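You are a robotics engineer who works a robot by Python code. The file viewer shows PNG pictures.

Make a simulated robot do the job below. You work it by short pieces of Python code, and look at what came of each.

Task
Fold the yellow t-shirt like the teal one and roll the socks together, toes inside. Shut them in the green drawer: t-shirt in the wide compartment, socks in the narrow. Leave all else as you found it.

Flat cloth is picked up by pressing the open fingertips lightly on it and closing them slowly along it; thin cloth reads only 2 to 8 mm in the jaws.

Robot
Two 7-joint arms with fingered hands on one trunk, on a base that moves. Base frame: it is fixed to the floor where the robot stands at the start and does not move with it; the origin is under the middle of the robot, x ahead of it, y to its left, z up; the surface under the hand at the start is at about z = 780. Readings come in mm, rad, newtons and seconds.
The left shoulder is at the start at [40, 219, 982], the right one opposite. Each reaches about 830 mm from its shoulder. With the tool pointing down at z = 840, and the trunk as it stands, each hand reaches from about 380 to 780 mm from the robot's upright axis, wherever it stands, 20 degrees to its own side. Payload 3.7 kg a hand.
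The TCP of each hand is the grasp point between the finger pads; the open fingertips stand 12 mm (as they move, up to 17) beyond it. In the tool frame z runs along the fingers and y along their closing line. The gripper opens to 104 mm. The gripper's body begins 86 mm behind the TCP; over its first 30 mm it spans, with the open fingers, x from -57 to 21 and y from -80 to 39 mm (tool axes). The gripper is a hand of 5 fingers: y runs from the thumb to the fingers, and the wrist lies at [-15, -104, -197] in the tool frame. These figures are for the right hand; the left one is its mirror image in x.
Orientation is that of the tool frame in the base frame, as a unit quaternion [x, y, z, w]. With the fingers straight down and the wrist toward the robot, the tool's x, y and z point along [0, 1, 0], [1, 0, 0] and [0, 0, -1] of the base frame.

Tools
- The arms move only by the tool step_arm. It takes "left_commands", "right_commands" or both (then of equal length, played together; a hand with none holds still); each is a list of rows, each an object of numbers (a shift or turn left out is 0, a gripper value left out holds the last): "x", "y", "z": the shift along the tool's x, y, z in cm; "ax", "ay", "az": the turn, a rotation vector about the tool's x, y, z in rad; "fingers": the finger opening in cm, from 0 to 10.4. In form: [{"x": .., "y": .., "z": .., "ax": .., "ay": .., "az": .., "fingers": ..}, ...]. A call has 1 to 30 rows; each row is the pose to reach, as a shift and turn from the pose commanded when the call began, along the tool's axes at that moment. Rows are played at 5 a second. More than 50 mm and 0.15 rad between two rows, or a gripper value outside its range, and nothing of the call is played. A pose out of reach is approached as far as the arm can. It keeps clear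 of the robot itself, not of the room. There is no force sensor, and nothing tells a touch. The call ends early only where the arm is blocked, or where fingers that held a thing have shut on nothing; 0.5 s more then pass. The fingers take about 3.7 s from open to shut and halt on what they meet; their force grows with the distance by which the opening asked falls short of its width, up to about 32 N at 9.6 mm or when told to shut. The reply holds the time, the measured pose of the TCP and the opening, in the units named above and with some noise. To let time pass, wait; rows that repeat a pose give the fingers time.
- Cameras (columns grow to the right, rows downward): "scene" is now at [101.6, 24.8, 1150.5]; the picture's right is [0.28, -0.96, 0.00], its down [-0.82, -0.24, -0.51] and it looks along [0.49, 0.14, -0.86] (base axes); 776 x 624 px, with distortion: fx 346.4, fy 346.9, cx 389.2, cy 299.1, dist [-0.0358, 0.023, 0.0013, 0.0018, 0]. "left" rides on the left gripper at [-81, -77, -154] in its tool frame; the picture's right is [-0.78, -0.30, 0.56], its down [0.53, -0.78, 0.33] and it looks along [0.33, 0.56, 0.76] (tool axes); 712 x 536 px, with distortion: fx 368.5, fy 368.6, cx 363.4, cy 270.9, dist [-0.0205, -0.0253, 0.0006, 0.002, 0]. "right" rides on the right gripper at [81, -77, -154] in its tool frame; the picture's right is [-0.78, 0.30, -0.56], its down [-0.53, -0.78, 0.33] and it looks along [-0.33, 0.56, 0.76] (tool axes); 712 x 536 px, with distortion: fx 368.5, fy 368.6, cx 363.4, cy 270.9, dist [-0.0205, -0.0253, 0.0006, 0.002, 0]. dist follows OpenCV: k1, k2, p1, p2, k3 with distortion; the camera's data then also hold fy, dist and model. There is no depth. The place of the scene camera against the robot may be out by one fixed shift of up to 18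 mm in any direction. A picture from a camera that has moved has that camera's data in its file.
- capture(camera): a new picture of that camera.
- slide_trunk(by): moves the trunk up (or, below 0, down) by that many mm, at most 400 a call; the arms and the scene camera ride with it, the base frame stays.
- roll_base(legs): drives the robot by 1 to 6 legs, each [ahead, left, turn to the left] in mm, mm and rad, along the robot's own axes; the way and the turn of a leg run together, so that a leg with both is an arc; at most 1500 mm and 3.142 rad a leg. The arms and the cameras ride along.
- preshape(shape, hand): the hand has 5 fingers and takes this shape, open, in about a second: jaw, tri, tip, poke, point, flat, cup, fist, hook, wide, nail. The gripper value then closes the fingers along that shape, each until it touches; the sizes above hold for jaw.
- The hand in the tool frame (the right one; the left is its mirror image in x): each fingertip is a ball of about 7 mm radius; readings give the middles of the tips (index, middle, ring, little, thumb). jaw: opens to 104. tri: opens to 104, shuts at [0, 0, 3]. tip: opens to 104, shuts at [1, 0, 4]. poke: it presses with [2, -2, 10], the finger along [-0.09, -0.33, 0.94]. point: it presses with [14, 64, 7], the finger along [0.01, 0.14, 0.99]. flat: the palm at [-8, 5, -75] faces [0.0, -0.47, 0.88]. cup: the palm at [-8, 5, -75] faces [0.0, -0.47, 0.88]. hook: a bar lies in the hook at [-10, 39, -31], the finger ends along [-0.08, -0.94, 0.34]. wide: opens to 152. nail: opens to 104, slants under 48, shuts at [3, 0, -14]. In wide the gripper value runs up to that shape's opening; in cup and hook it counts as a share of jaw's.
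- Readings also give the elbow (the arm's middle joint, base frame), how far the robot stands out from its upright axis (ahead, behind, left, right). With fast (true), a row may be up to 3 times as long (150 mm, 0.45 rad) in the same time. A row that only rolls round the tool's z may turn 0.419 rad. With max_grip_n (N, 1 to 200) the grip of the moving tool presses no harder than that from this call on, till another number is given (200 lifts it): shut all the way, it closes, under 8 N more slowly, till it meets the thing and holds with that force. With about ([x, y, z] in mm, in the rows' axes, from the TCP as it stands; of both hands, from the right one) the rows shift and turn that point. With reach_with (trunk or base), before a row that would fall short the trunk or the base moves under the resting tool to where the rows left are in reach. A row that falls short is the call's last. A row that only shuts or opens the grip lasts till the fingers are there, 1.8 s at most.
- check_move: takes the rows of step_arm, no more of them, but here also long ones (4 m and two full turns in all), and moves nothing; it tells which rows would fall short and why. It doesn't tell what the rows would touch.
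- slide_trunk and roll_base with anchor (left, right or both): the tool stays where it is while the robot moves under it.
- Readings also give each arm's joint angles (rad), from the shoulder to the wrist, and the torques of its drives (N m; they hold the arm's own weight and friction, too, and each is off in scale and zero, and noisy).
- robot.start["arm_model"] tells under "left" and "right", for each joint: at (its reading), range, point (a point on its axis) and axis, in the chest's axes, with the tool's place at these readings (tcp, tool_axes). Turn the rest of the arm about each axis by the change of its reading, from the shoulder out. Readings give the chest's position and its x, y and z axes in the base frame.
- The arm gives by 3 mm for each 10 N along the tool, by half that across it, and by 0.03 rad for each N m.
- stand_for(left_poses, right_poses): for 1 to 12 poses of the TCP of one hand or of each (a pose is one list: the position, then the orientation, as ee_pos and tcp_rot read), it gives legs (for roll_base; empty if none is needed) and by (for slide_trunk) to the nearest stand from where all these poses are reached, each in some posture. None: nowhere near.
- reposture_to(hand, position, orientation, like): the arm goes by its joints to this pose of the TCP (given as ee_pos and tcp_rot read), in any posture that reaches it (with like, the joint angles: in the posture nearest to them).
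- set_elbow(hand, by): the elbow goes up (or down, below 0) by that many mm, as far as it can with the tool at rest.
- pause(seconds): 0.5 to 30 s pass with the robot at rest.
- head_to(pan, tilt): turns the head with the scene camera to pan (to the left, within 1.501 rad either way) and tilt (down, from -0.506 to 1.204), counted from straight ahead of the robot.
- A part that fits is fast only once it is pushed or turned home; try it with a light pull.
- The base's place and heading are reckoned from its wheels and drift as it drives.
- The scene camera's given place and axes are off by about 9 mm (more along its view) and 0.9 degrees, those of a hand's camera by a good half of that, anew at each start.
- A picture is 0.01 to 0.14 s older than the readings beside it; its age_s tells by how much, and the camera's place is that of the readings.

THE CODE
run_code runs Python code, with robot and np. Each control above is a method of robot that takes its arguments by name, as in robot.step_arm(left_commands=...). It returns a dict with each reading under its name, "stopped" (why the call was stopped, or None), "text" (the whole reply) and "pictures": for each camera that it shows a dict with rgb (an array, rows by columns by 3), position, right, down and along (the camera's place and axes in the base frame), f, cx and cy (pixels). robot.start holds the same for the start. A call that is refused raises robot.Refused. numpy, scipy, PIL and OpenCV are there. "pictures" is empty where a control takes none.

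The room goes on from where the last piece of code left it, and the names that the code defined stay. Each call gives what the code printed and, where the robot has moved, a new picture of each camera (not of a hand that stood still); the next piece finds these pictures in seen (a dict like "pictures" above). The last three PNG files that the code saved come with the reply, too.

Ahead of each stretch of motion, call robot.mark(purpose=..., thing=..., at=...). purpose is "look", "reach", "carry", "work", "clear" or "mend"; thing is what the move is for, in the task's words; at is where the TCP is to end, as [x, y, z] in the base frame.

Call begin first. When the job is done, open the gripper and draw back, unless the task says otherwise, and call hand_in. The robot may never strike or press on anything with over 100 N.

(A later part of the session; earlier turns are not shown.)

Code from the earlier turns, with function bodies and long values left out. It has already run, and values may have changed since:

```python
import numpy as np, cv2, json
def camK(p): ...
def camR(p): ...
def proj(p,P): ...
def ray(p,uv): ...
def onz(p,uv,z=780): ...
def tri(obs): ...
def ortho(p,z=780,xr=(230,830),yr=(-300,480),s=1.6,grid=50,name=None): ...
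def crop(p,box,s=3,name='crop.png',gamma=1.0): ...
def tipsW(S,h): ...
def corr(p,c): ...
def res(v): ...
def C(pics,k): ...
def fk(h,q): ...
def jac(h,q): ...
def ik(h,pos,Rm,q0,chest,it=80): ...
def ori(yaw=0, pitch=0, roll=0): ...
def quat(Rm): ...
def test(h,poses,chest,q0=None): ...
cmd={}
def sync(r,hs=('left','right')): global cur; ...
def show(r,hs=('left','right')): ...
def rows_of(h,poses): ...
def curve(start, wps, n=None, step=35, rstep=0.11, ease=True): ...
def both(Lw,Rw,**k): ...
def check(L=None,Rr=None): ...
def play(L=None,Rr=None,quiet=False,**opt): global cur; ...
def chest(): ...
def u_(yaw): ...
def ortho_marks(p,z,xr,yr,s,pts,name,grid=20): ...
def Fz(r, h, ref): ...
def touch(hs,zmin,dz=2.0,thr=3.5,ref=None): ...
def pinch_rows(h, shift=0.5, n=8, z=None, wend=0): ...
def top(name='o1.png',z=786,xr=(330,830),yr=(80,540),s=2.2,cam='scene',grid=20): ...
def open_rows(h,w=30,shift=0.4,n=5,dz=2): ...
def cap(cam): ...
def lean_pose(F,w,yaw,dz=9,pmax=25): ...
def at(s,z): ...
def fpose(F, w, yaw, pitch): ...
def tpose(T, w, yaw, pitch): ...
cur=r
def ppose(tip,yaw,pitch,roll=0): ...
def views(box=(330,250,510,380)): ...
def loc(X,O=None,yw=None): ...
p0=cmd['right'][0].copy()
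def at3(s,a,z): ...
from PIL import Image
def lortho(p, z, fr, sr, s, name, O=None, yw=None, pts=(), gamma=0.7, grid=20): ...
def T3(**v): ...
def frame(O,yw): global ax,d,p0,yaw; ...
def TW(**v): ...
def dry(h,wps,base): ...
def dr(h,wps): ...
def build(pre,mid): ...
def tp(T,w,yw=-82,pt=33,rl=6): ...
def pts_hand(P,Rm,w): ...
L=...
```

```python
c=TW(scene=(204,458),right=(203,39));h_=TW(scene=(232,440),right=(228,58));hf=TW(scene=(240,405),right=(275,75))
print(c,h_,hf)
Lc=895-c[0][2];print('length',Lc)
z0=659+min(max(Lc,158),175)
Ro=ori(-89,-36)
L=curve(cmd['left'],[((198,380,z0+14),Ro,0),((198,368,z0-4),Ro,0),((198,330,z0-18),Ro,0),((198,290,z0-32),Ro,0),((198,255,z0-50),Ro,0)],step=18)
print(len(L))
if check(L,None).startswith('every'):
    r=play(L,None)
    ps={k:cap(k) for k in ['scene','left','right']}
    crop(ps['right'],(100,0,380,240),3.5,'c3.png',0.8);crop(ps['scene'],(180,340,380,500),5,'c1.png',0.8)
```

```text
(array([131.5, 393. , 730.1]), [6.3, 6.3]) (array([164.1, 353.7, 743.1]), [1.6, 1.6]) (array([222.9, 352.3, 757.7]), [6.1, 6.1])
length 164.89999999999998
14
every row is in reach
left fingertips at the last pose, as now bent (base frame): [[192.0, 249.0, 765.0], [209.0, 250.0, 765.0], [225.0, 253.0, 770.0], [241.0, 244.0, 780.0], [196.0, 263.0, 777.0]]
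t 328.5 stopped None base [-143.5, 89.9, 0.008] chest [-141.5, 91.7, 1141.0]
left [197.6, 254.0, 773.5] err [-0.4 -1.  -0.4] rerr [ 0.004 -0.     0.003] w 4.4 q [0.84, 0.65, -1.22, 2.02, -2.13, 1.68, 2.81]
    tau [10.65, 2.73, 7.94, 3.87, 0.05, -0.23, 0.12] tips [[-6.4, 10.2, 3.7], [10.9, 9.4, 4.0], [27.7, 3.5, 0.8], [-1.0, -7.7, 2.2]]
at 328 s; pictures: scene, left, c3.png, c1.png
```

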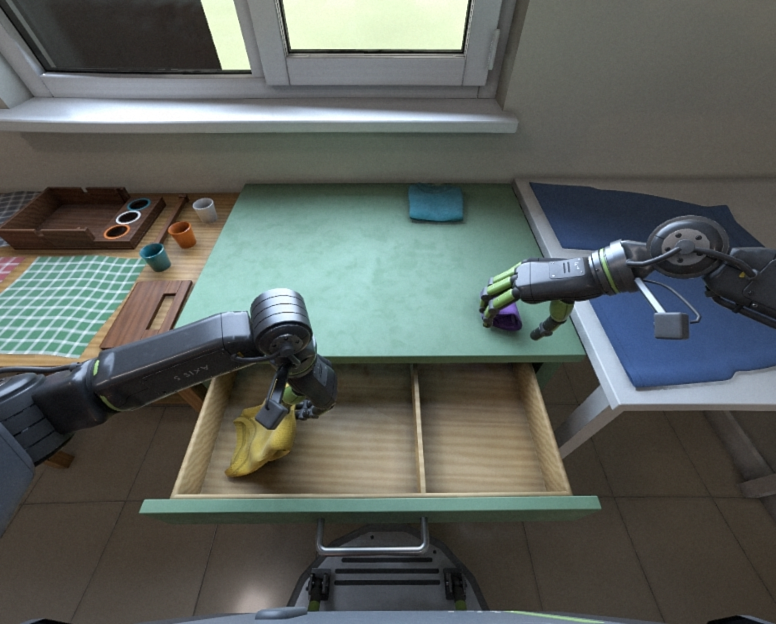

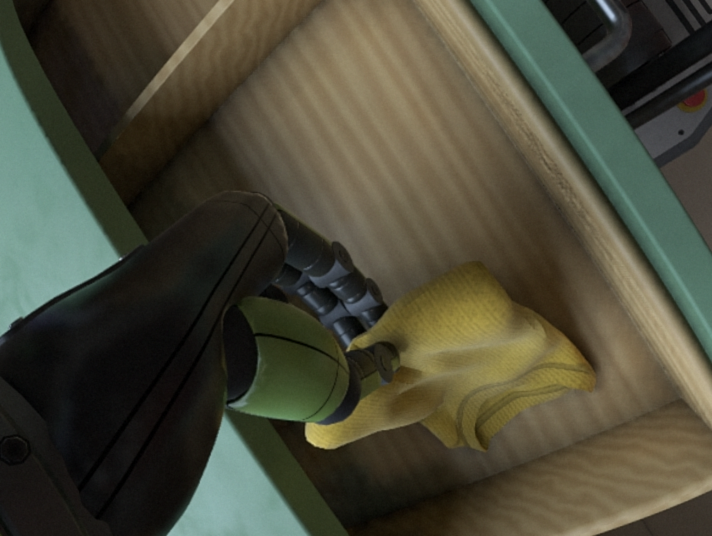

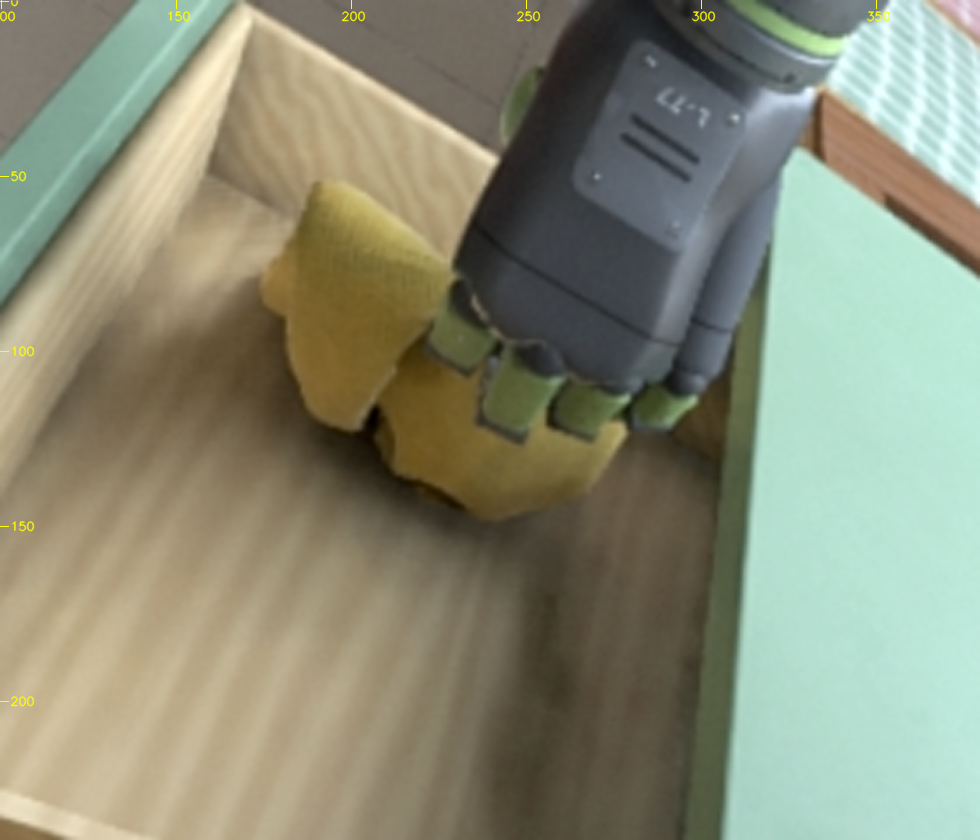

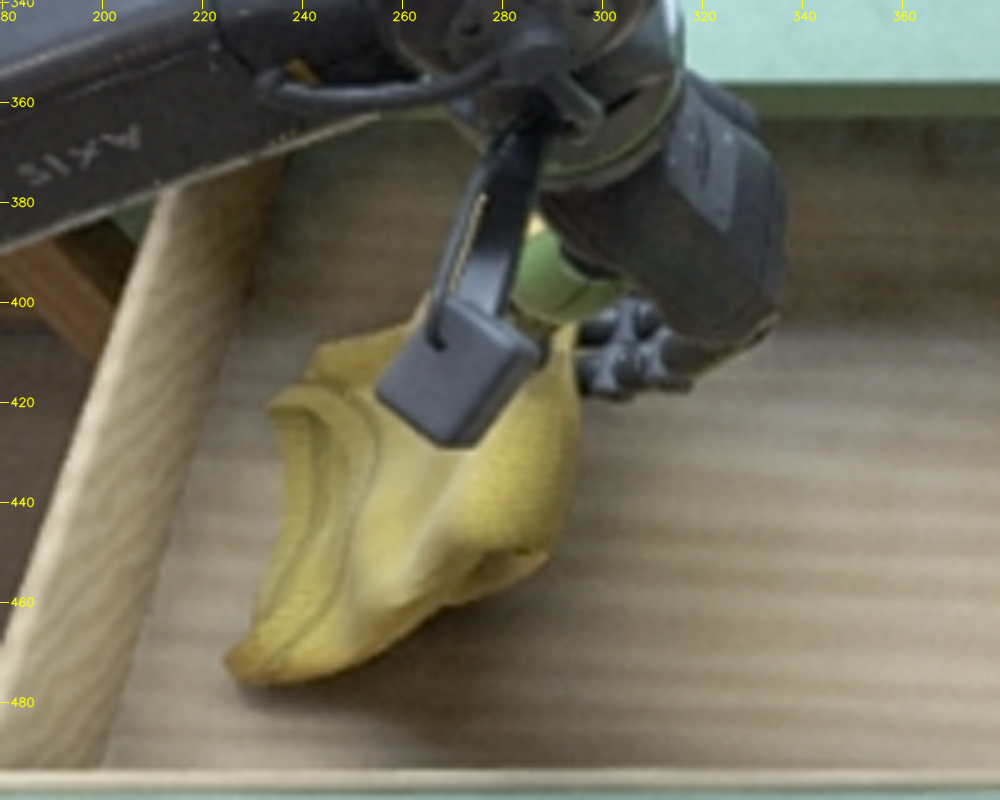

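```python
for uv in [(198,122),(240,148),(268,140),(177,85)]:
    print(uv,[np.ravel(onz(ps['right'],uv,z)).round().tolist() for z in (662,680,700)])
print('collar',TW(scene=(225,472),left=(596,388)),TW(scene=(233,421),left=(486,449)))
print('hem knee',TW(scene=(289,451),right=(190,118)))
crop(ps['right'],(160,60,300,160),7,'c3.png',0.55)
```

```text
(198, 122) [[164.0, 303.0, 662.0], [164.0, 281.0, 680.0], [164.0, 256.0, 700.0]]
(240, 148) [[228.0, 295.0, 662.0], [226.0, 273.0, 680.0], [223.0, 248.0, 700.0]]
(268, 140) [[265.0, 345.0, 662.0], [261.0, 321.0, 680.0], [256.0, 294.0, 700.0]]
(177, 85) [[118.0, 356.0, 662.0], [121.0, 331.0, 680.0], [124.0, 304.0, 700.0]]
collar (array([123.4, 365.7, 702.1]), [1.6, 1.6]) (array([212.9, 384.2, 688.1]), [3.0, 3.0])
hem knee (array([157.6, 267.2, 693.1]), [4.3, 4.3])
at 328 s; pictures: c3.png
```

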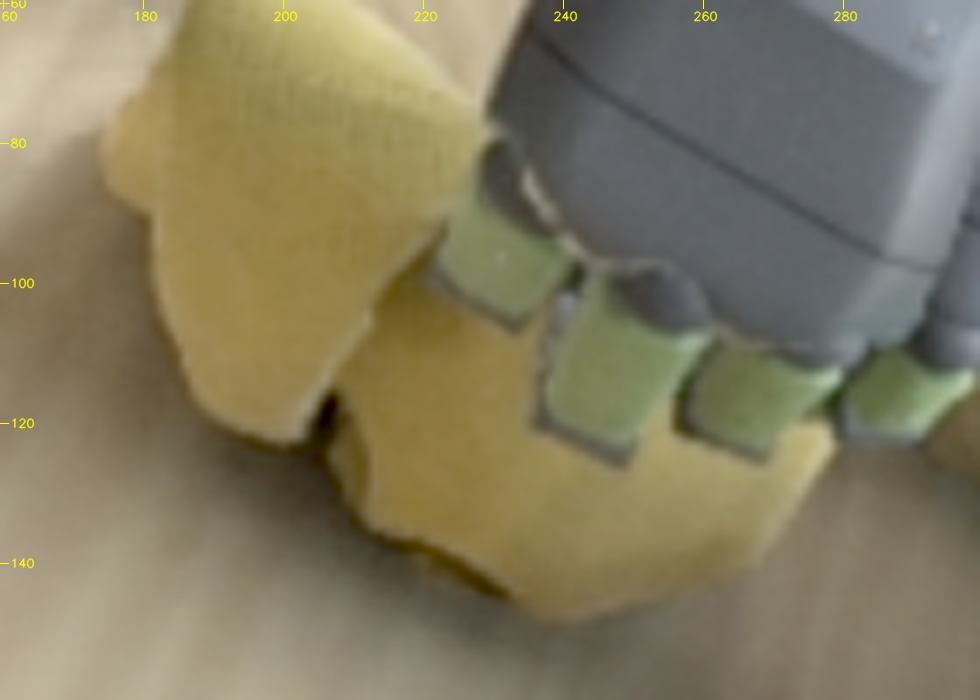

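```python
L=curve(cmd['left'],[((198,212,756),Ro,0),((198,172,722),Ro,0),((198,146,687),ori(-89,-37),0)],step=18)
print(len(L))
if check(L,None).startswith('every'):
    r=play(L,None)
    print(tipsW(r,'left').round())
    ps={k:cap(k) for k in ['scene','left','right']}
    crop(ps['left'],(280,200,660,520),2.8,'c2.png',0.7);crop(ps['scene'],(230,350,430,500),5,'c1.png',0.8)
```

```text
10
every row is in reach
left fingertips at the last pose, as now bent (base frame): [[192.0, 140.0, 678.0], [209.0, 141.0, 678.0], [225.0, 144.0, 684.0], [241.0, 135.0, 693.0], [197.0, 154.0, 690.0]]
t 331.0 stopped None base [-143.5, 89.9, 0.008] chest [-141.3, 91.2, 1140.9]
left [198.0, 145.8, 686.9] err [ 0.  -0.2 -0.1] rerr [-0.    -0.003 -0.002] w 4.4 q [0.76, 0.3, -1.36, 1.66, -2.34, 1.57, 2.86]
    tau [11.1, -1.62, 7.04, 5.05, 0.03, -0.18, 0.17] tips [[-6.4, 10.2, 3.7], [10.9, 9.4, 4.0], [27.7, 3.5, 0.8], [-1.0, -7.7, 2.2]]
[[192. 140. 678.]
 [209. 141. 678.]
 [226. 144. 684.]
 [242. 134. 694.]
 [197. 153. 690.]]
at 331 s; pictures: scene, left, c2.png, c1.png
```

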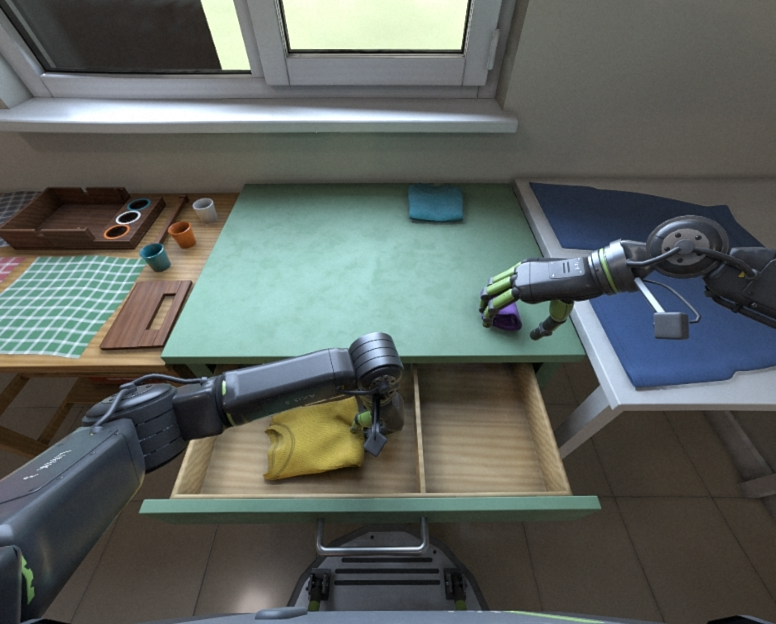

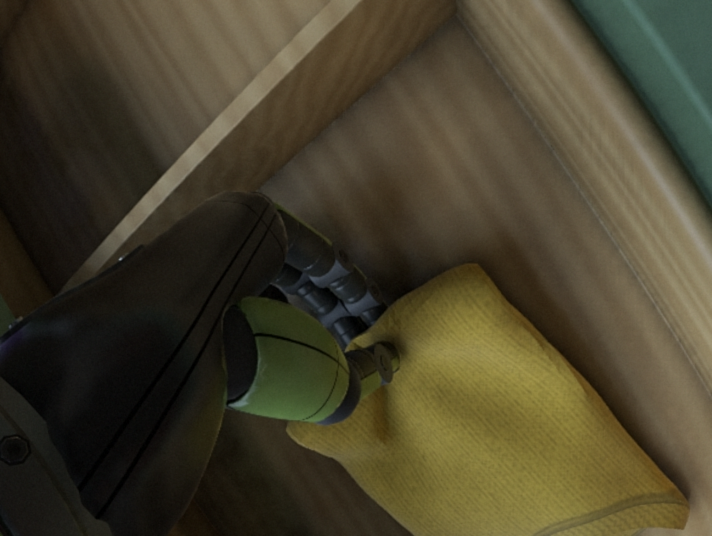

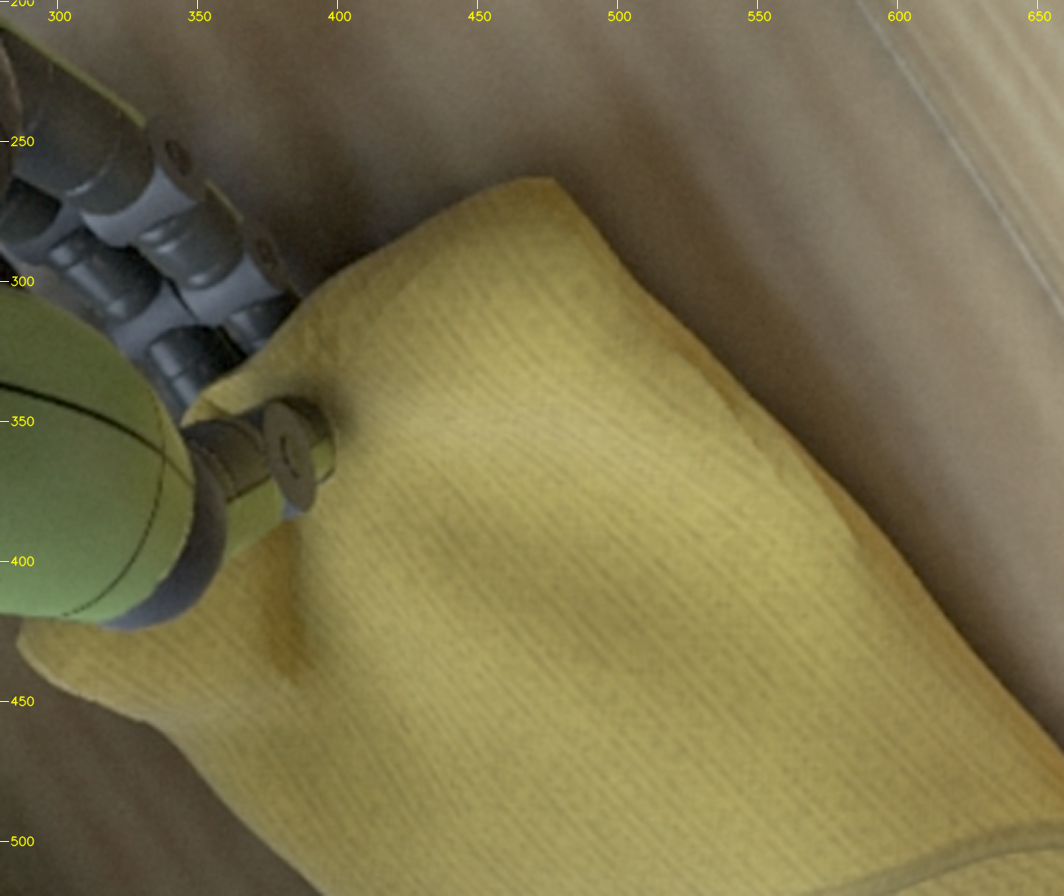

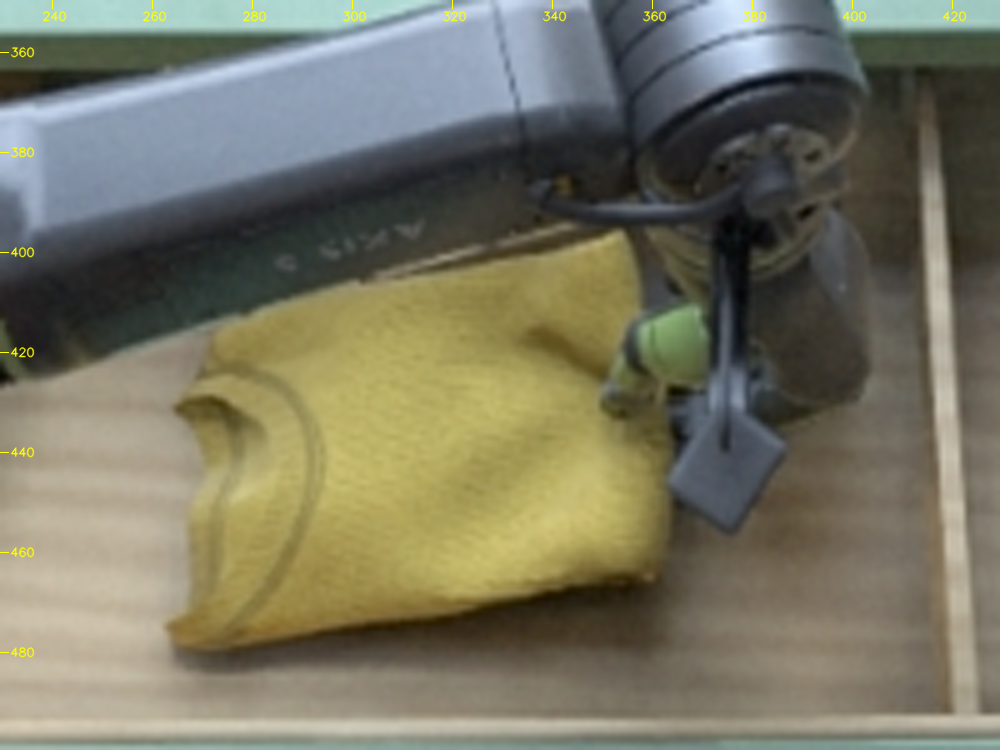

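```python
L1=curve(cmd['left'],[fpose((198,138,675),12,-89,-37),fpose((198,133,674),24,-89,-35)],n=4,ease=False)
L2=curve(L1[-1],[fpose((198,120,677),32,-89,-31),fpose((198,110,715),38,-89,-20),((200,190,800),ori(-85,0),44),((205,300,870),ori(-75,20),44)],step=26,rstep=0.12)
L=L1+L2
print(len(L))
if check(L,None).startswith('every'):
    robot.mark(purpose='clear',thing='yellow t-shirt',at=L[-1][0].round().tolist())
    r=play(L,None)
    ps={k:cap(k) for k in ['scene','left','right']}
    crop(ps['right'],(80,40,330,260),4,'c3.png',0.7);crop(ps['scene'],(230,350,430,500),5,'c1.png',0.8)
```

```text
17
every row is in reach
left fingertips at the last pose, as now bent (base frame): [[202.0, 288.0, 869.0], [218.0, 294.0, 869.0], [232.0, 303.0, 870.0], [246.0, 310.0, 883.0], [202.0, 307.0, 865.0]]
t 335.5 stopped None base [-143.5, 89.9, 0.008] chest [-142.2, 92.8, 1140.1]
left [204.2, 300.5, 869.9] err [-0.8  0.5 -0.1] rerr [ 0.    -0.002  0.003] w 43.2 q [0.23, 1.35, -0.53, 2.1, -1.05, 0.76, 2.03]
    tau [5.97, 11.81, 8.78, 2.4, 0.66, -0.71, 0.12] tips [[-5.4, 29.2, 3.5], [11.2, 28.6, 3.6], [27.2, 29.9, 0.6], [-0.2, -29.7, 3.3]]
at 336 s; pictures: scene, left, c3.png, c1.png
```

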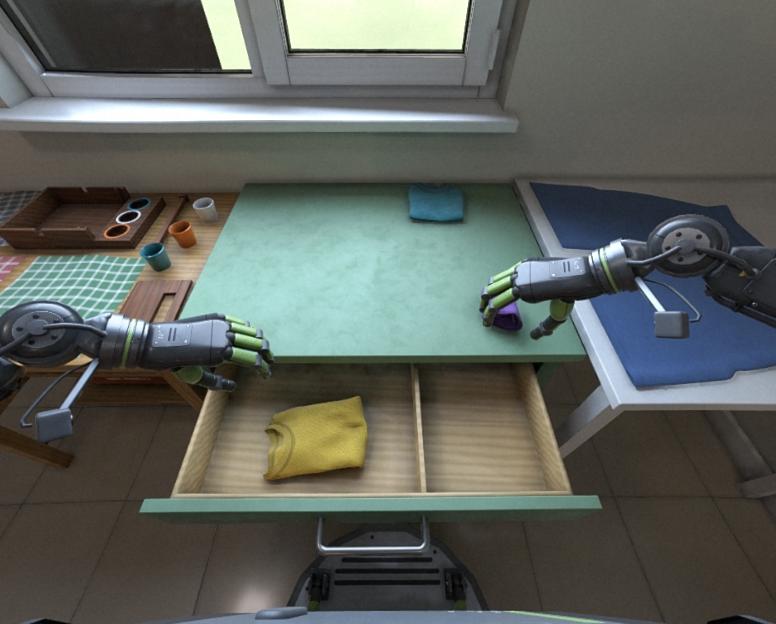

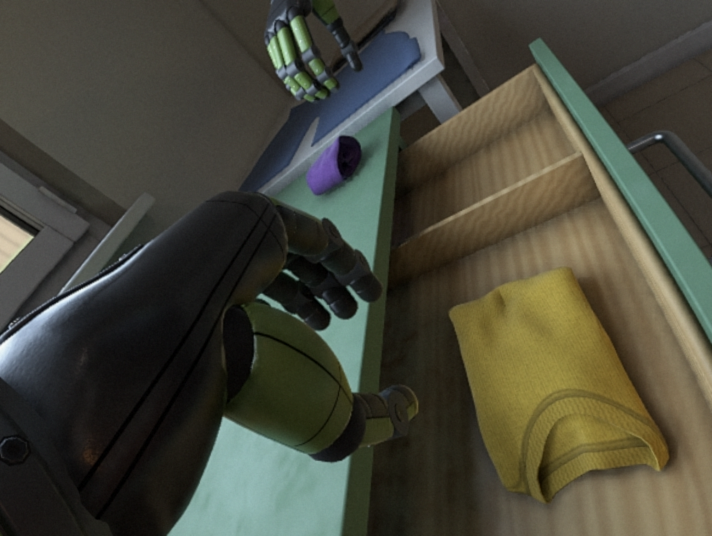

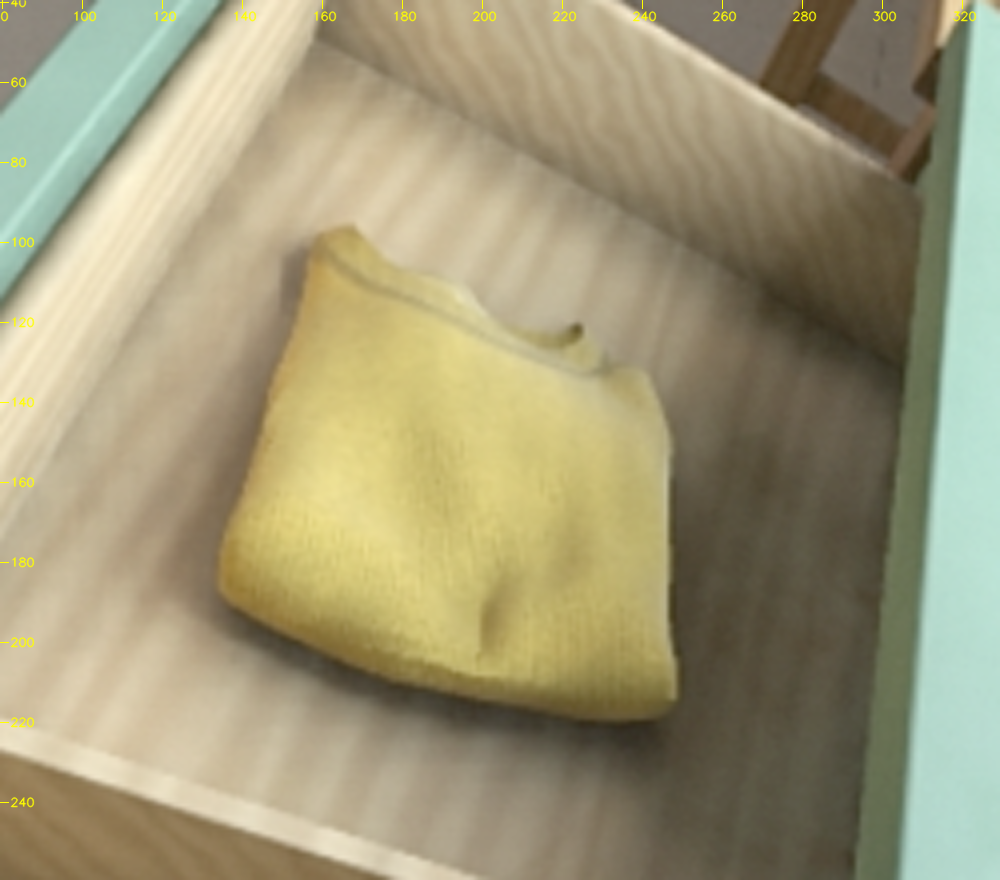

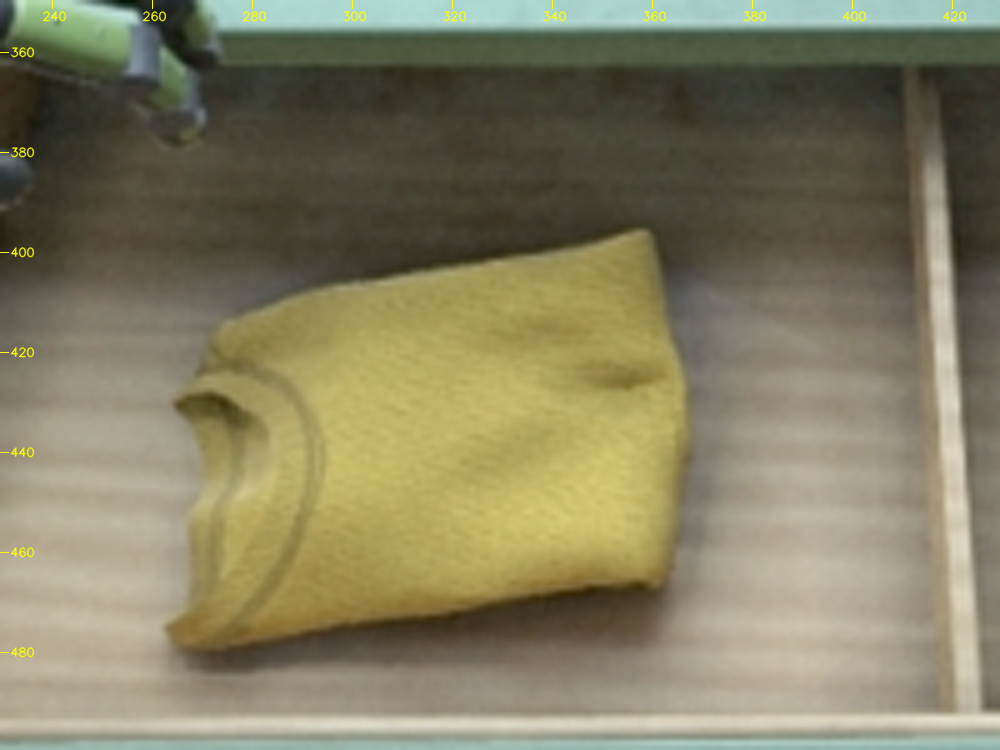

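```python
crop(ps['left'],(430,240,700,520),3.6,'c2.png',0.7)
pts={'collar far':dict(scene=(265,430),left=(545,503),right=(224,121)),
'collar near':dict(scene=(263,475.5),left=(660,471),right=(166,96)),
'fold far':dict(scene=(359,396),left=(449,312),right=(247,215)),
'fold near':dict(scene=(361,466),left=(568,268),right=(135,185)),
'dimple':dict(scene=(357,425),left=(500,293),right=(200,198)),
'neck bottom':dict(scene=(293.5,444),left=(578,393),right=(190,118))}
for k,v in pts.items(): print(k,TW(**v))
ortho(ps['scene'],z=685,xr=(90,300),yr=(100,350),s=4,grid=20,name='o1.png')
a=ortho(ps['scene'],z=795,xr=(660,890),yr=(-150,80),s=4,grid=20,name='o2.png')
```

```text
collar far (array([199.6, 328.7, 668.6]), [6.2, 1.7, 5.4])
collar near (array([120.5, 314. , 669.8]), [6.2, 2.2, 6.0])
fold far (array([258.6, 151.4, 694.3]), [5.2, 0.9, 4.4])
fold near (array([136.3, 138.8, 682.2]), [5.9, 1.9, 4.6])
dimple (array([201.9, 149.5, 693. ]), [6.9, 2.3, 4.9])
neck bottom (array([159.4, 262.7, 697.2]), [11.8, 6.7, 5.5])
at 336 s; pictures: c2.png, o1.png, o2.png
```

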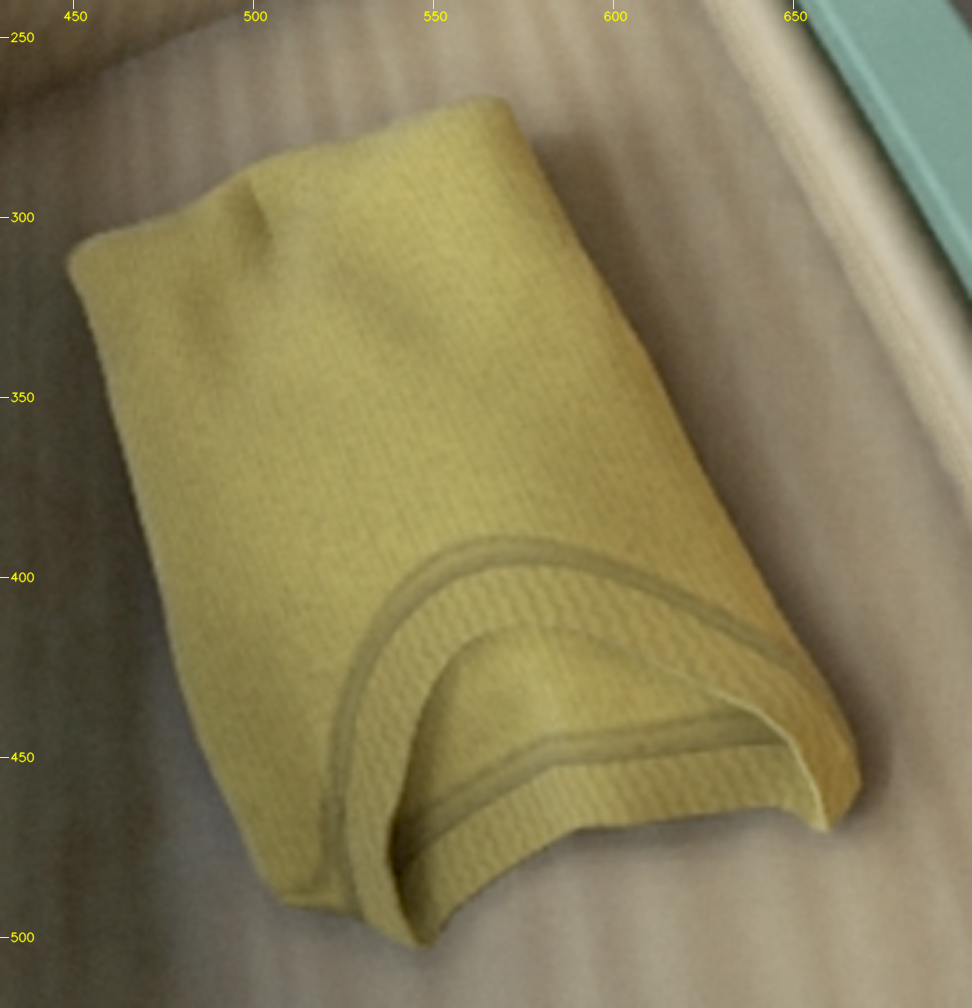

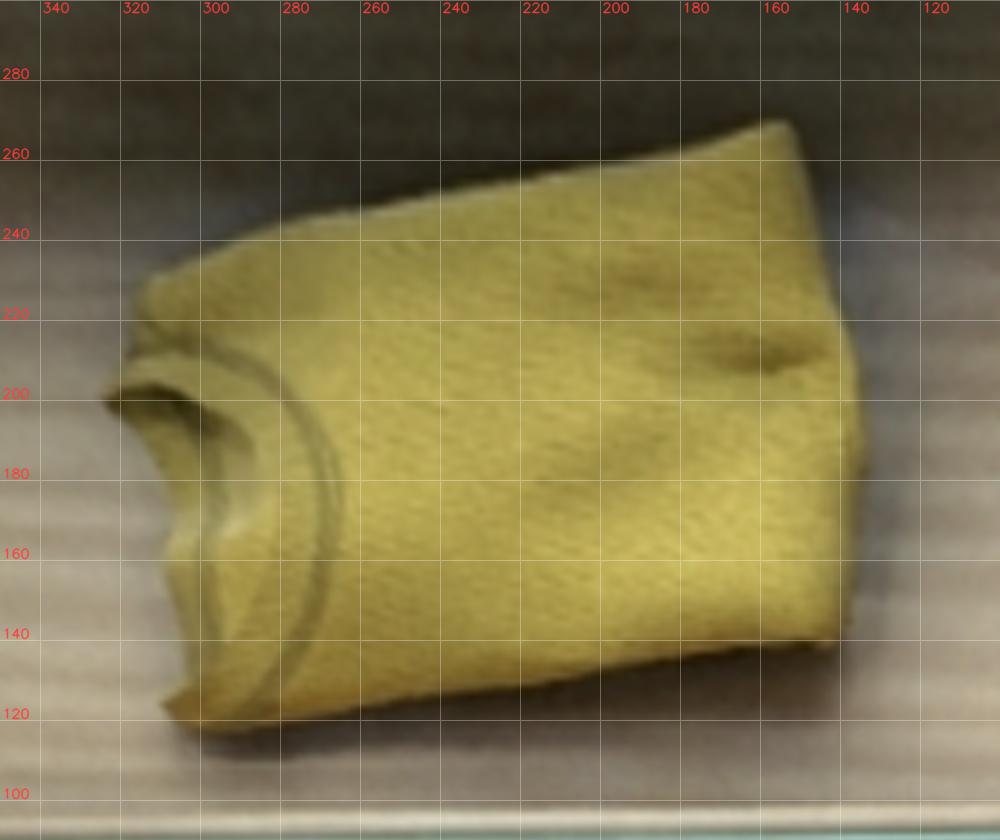

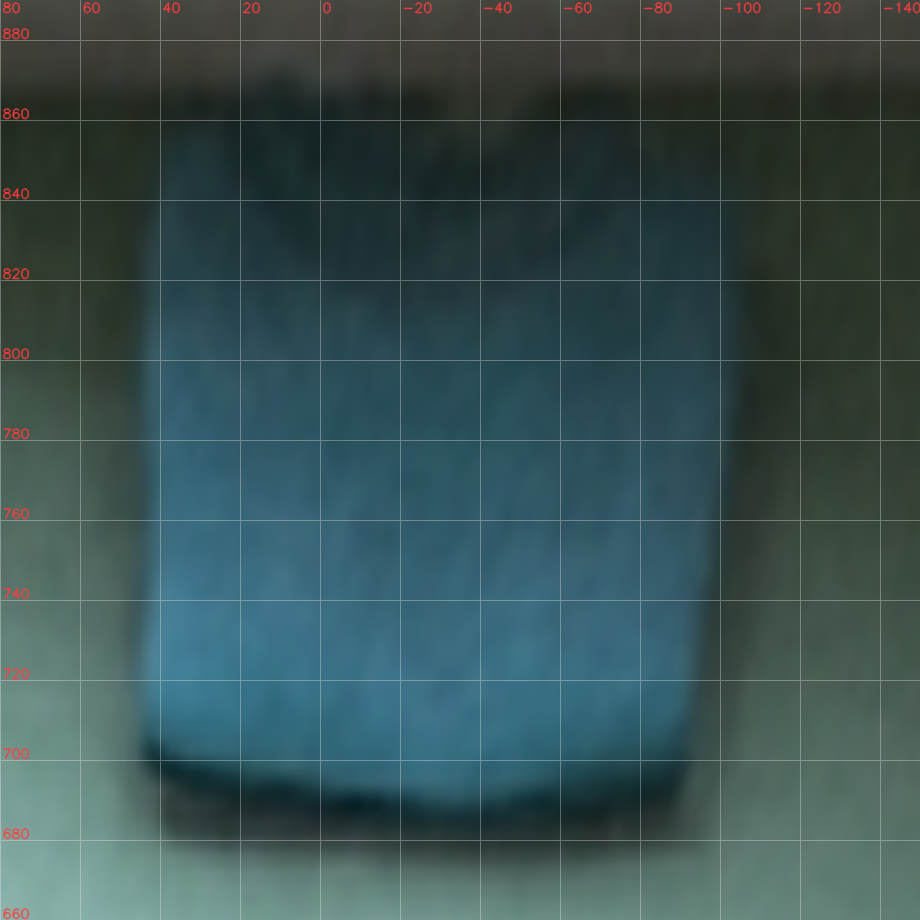

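```python
before=ps
Rp=ori(-81,0)
def pat(x,y,z=681): return [((x,y,722),Rp,104),((x,y,z),Rp,104),((x,y,z),Rp,104),((x,y,722),Rp,104)]
La=curve(cmd['left'],[((165,245,790),ori(-80,6),90),((148,218,722),Rp,104)],n=9)
def seg(a,b,n): return curve(a,[b],n=n,ease=False)
def patrows(prev,x,y,z=681):
    up=((x,y,720),Rp,104);dn=((x,y,z),Rp,104)
    rows=(seg(prev,up,2) if np.linalg.norm(np.array(prev[0])-up[0])>5 else [])
    return rows+seg(up,dn,3)+[dn]*2+seg(dn,up,2)
Lb=patrows(La[-1],148,218);Lc_=patrows(Lb[-1],222,226)
L=La+Lb+Lc_
L=L+curve(L[-1],[((205,300,830),ori(-78,15),80)],n=30-len(L))
Rr=curve(cmd['right'],[((370,-85,885),ori(82,-12),54),fpose((398,-58,826),46,84,-33)],n=12)
Rr=[tuple(cmd['right'])]*(len(L)-len(Rr))+Rr
print(len(L))
if check(L,Rr).startswith('every'):
    robot.mark(purpose='work',thing='yellow t-shirt',at=[222,226,681])
    r=play(L,Rr)
    ps={k:cap(k) for k in ['scene','left','right']}
    ortho(ps['scene'],z=685,xr=(90,300),yr=(100,350),s=4,grid=20,name='o1.png')
    frame((400,-120),90)
    a=lortho(ps['scene'],805,(-70,70),(-60,70),4.5,None);b=lortho(ps['right'],805,(-70,70),(-60,70),4.5,None)
    Image.fromarray(np.hstack([a,b])).save('c1.png')
```

```text
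30
every row is in reach
left fingertips at the last pose, as now bent (base frame): [[205.0, 271.0, 833.0], [221.0, 274.0, 833.0], [237.0, 277.0, 838.0], [252.0, 282.0, 850.0], [199.0, 328.0, 819.0]]
right fingertips at the last pose, as now bent (base frame): [[391.0, -52.0, 823.0], [409.0, -53.0, 822.0], [427.0, -53.0, 826.0], [442.0, -45.0, 834.0], [393.0, -114.0, 864.0]]
t 342.6 stopped None base [-143.5, 89.9, 0.008] chest [-141.0, 93.8, 1140.5]
left [204.1, 300.2, 829.1] err [-0.9  0.2 -0.9] rerr [-0.002 -0.001 -0.001] w 79.2 q [0.3, 1.24, -0.63, 2.04, -1.22, 0.85, 2.07]
    tau [7.63, 10.19, 8.33, 2.79, 0.58, -0.58, 0.18] tips [[-6.4, 47.4, 3.9], [11.1, 48.4, 3.8], [27.3, 47.7, 0.5], [-0.6, -47.8, 2.8]]
right [395.6, -80.0, 845.7] err [0.  0.9 0. ] rerr [-0.005 -0.002 -0.001] w 45.6 q [1.45, 0.47, -1.6, 1.23, -1.61, 1.4, 2.44]
    tau [15.55, -0.34, 6.31, 0.79, 0.13, -0.1, -0.06] tips [[5.9, 29.9, 4.1], [-11.3, 30.5, 4.2], [-27.1, 30.8, -0.2], [-0.1, -30.1, 2.9]]
at 343 s; pictures: scene, right, left, o1.png, c1.png
```

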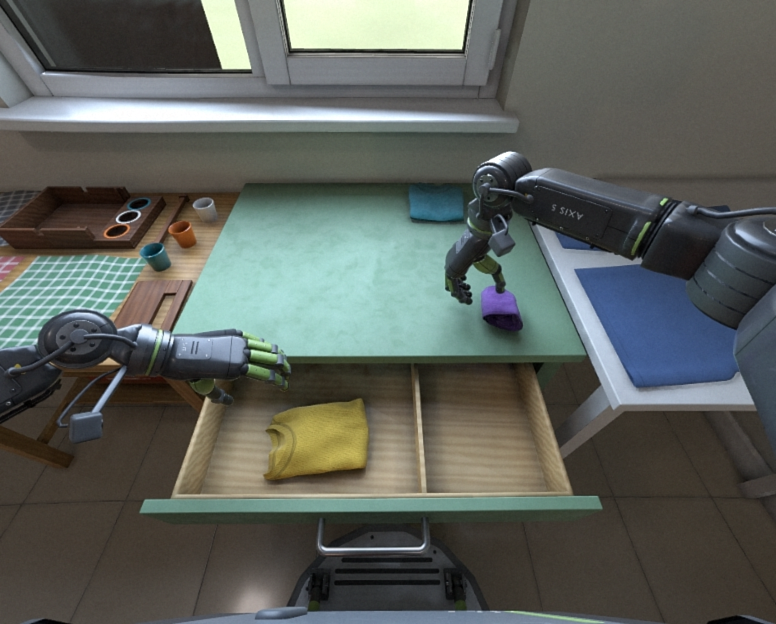

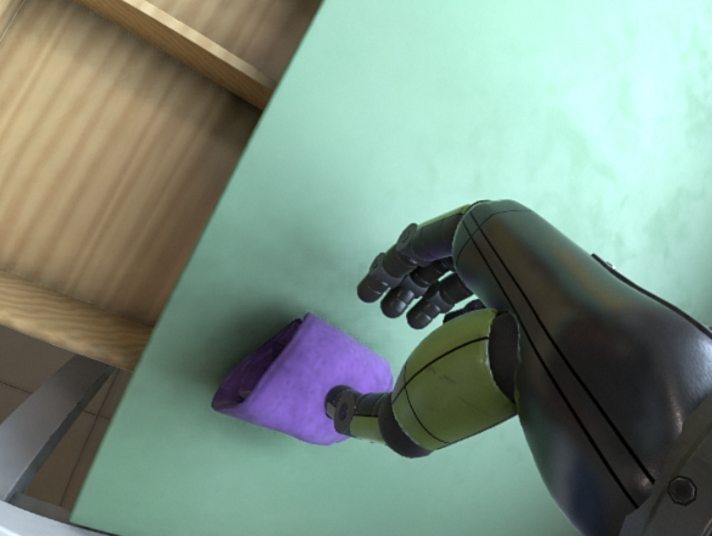

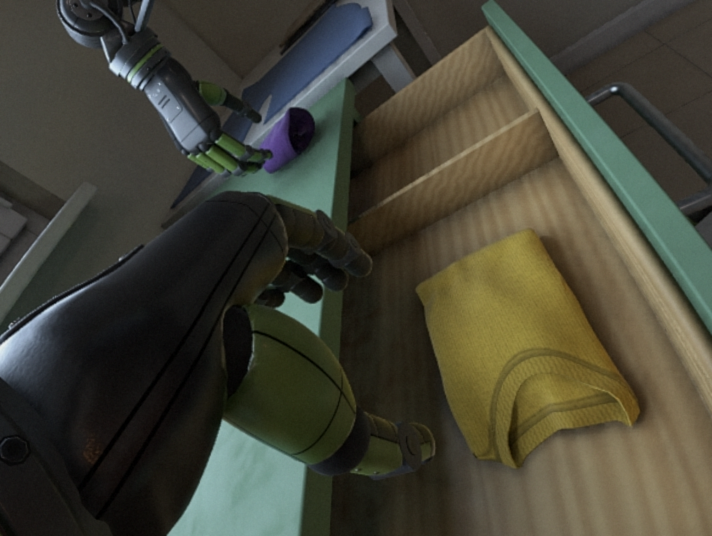

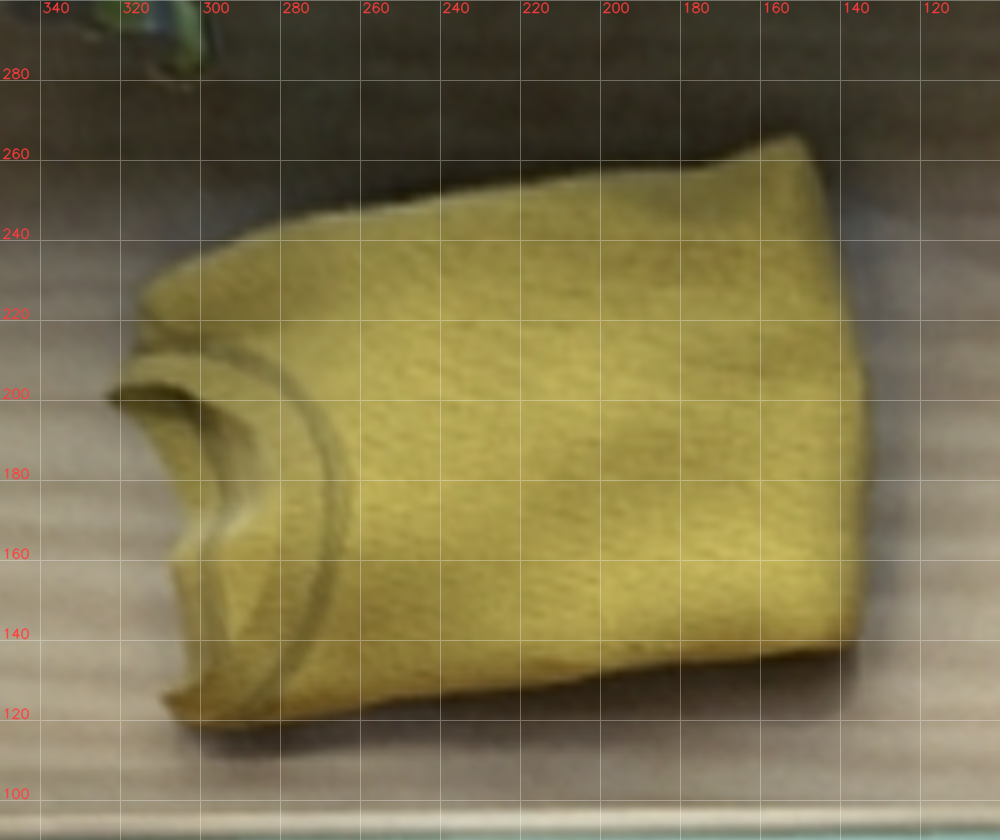

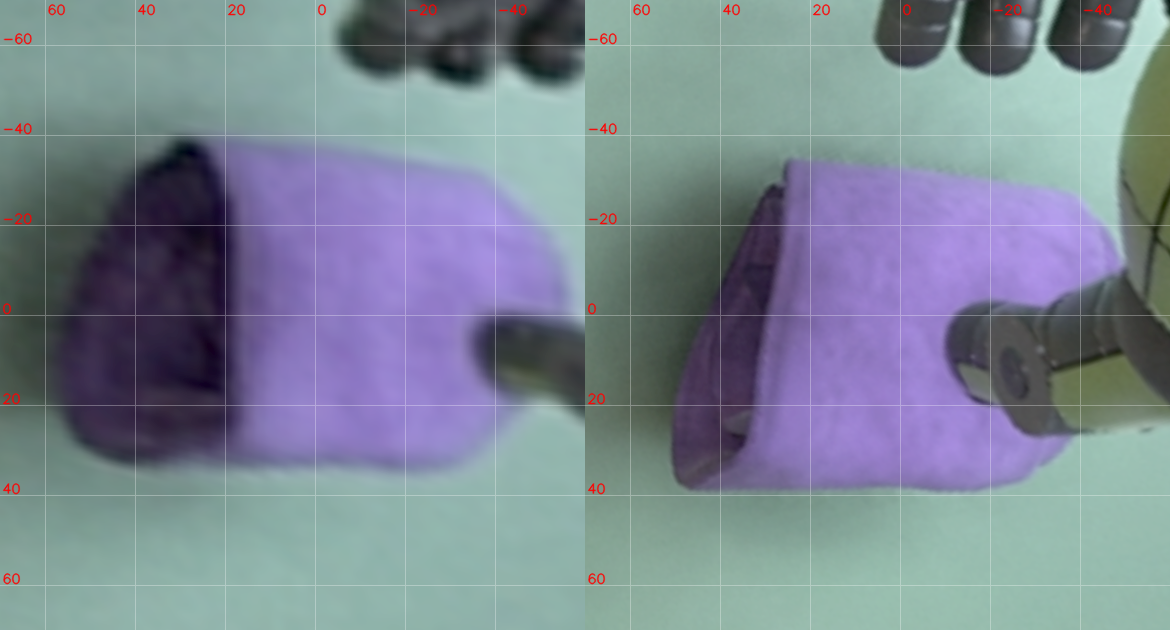

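```python
R1=curve(cmd['right'],[fpose(at3(-53,-3,805),46,85,-34),fpose(at3(-48,-3,787),45,85,-33)],n=4)
R2=curve(R1[-1],[fpose(at3(-34,-2,786.5),33,85,-33),fpose(at3(-19,-2,787),19,85,-36)],n=7,ease=False)
R3=[(R2[-1][0],R2[-1][1],0.)]*3
Rr=R1+R2+R3
if check(None,Rr).startswith('every'):
    robot.mark(purpose='reach',thing='socks',at=Rr[-1][0].round().tolist())
    r=play(None,Rr,max_grip_n=11)
    print([loc(T,p0) for T in tipsW(r,'right')])
    crop(cap('scene'),(440,260,560,350),8,'c1.png',0.6);crop(cap('right'),(180,220,480,500),3.3,'c3.png',0.6)
```

```text
every row is in reach
right fingertips at the last pose, as now bent (base frame): [[397.0, -90.0, 779.0], [414.0, -91.0, 779.0], [430.0, -89.0, 782.0], [447.0, -82.0, 790.0], [399.0, -139.0, 816.0]]
t 345.9 stopped None base [-143.5, 89.9, 0.008] chest [-141.4, 94.2, 1140.5]
right [401.3, -110.5, 801.1] err [0.3 1.5 1.2] rerr [ 0.001 -0.004  0.002] w 16.4 q [1.38, 0.48, -1.64, 1.16, -1.66, 1.35, 2.35]
    tau [14.18, -0.39, 4.69, 0.15, -0.04, 0.07, -0.03] tips [[5.2, 12.8, 2.8], [-10.6, 15.1, 2.8], [-27.7, 11.7, 1.0], [0.7, -12.1, 1.7]]
['fwd -19 side 3 z 791', 'fwd -19 side -13 z 790', 'fwd -16 side -30 z 794', 'fwd -23 side -45 z 803', 'fwd 1 side 0 z 807']
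at 346 s; pictures: scene, right, c1.png, c3.png
```

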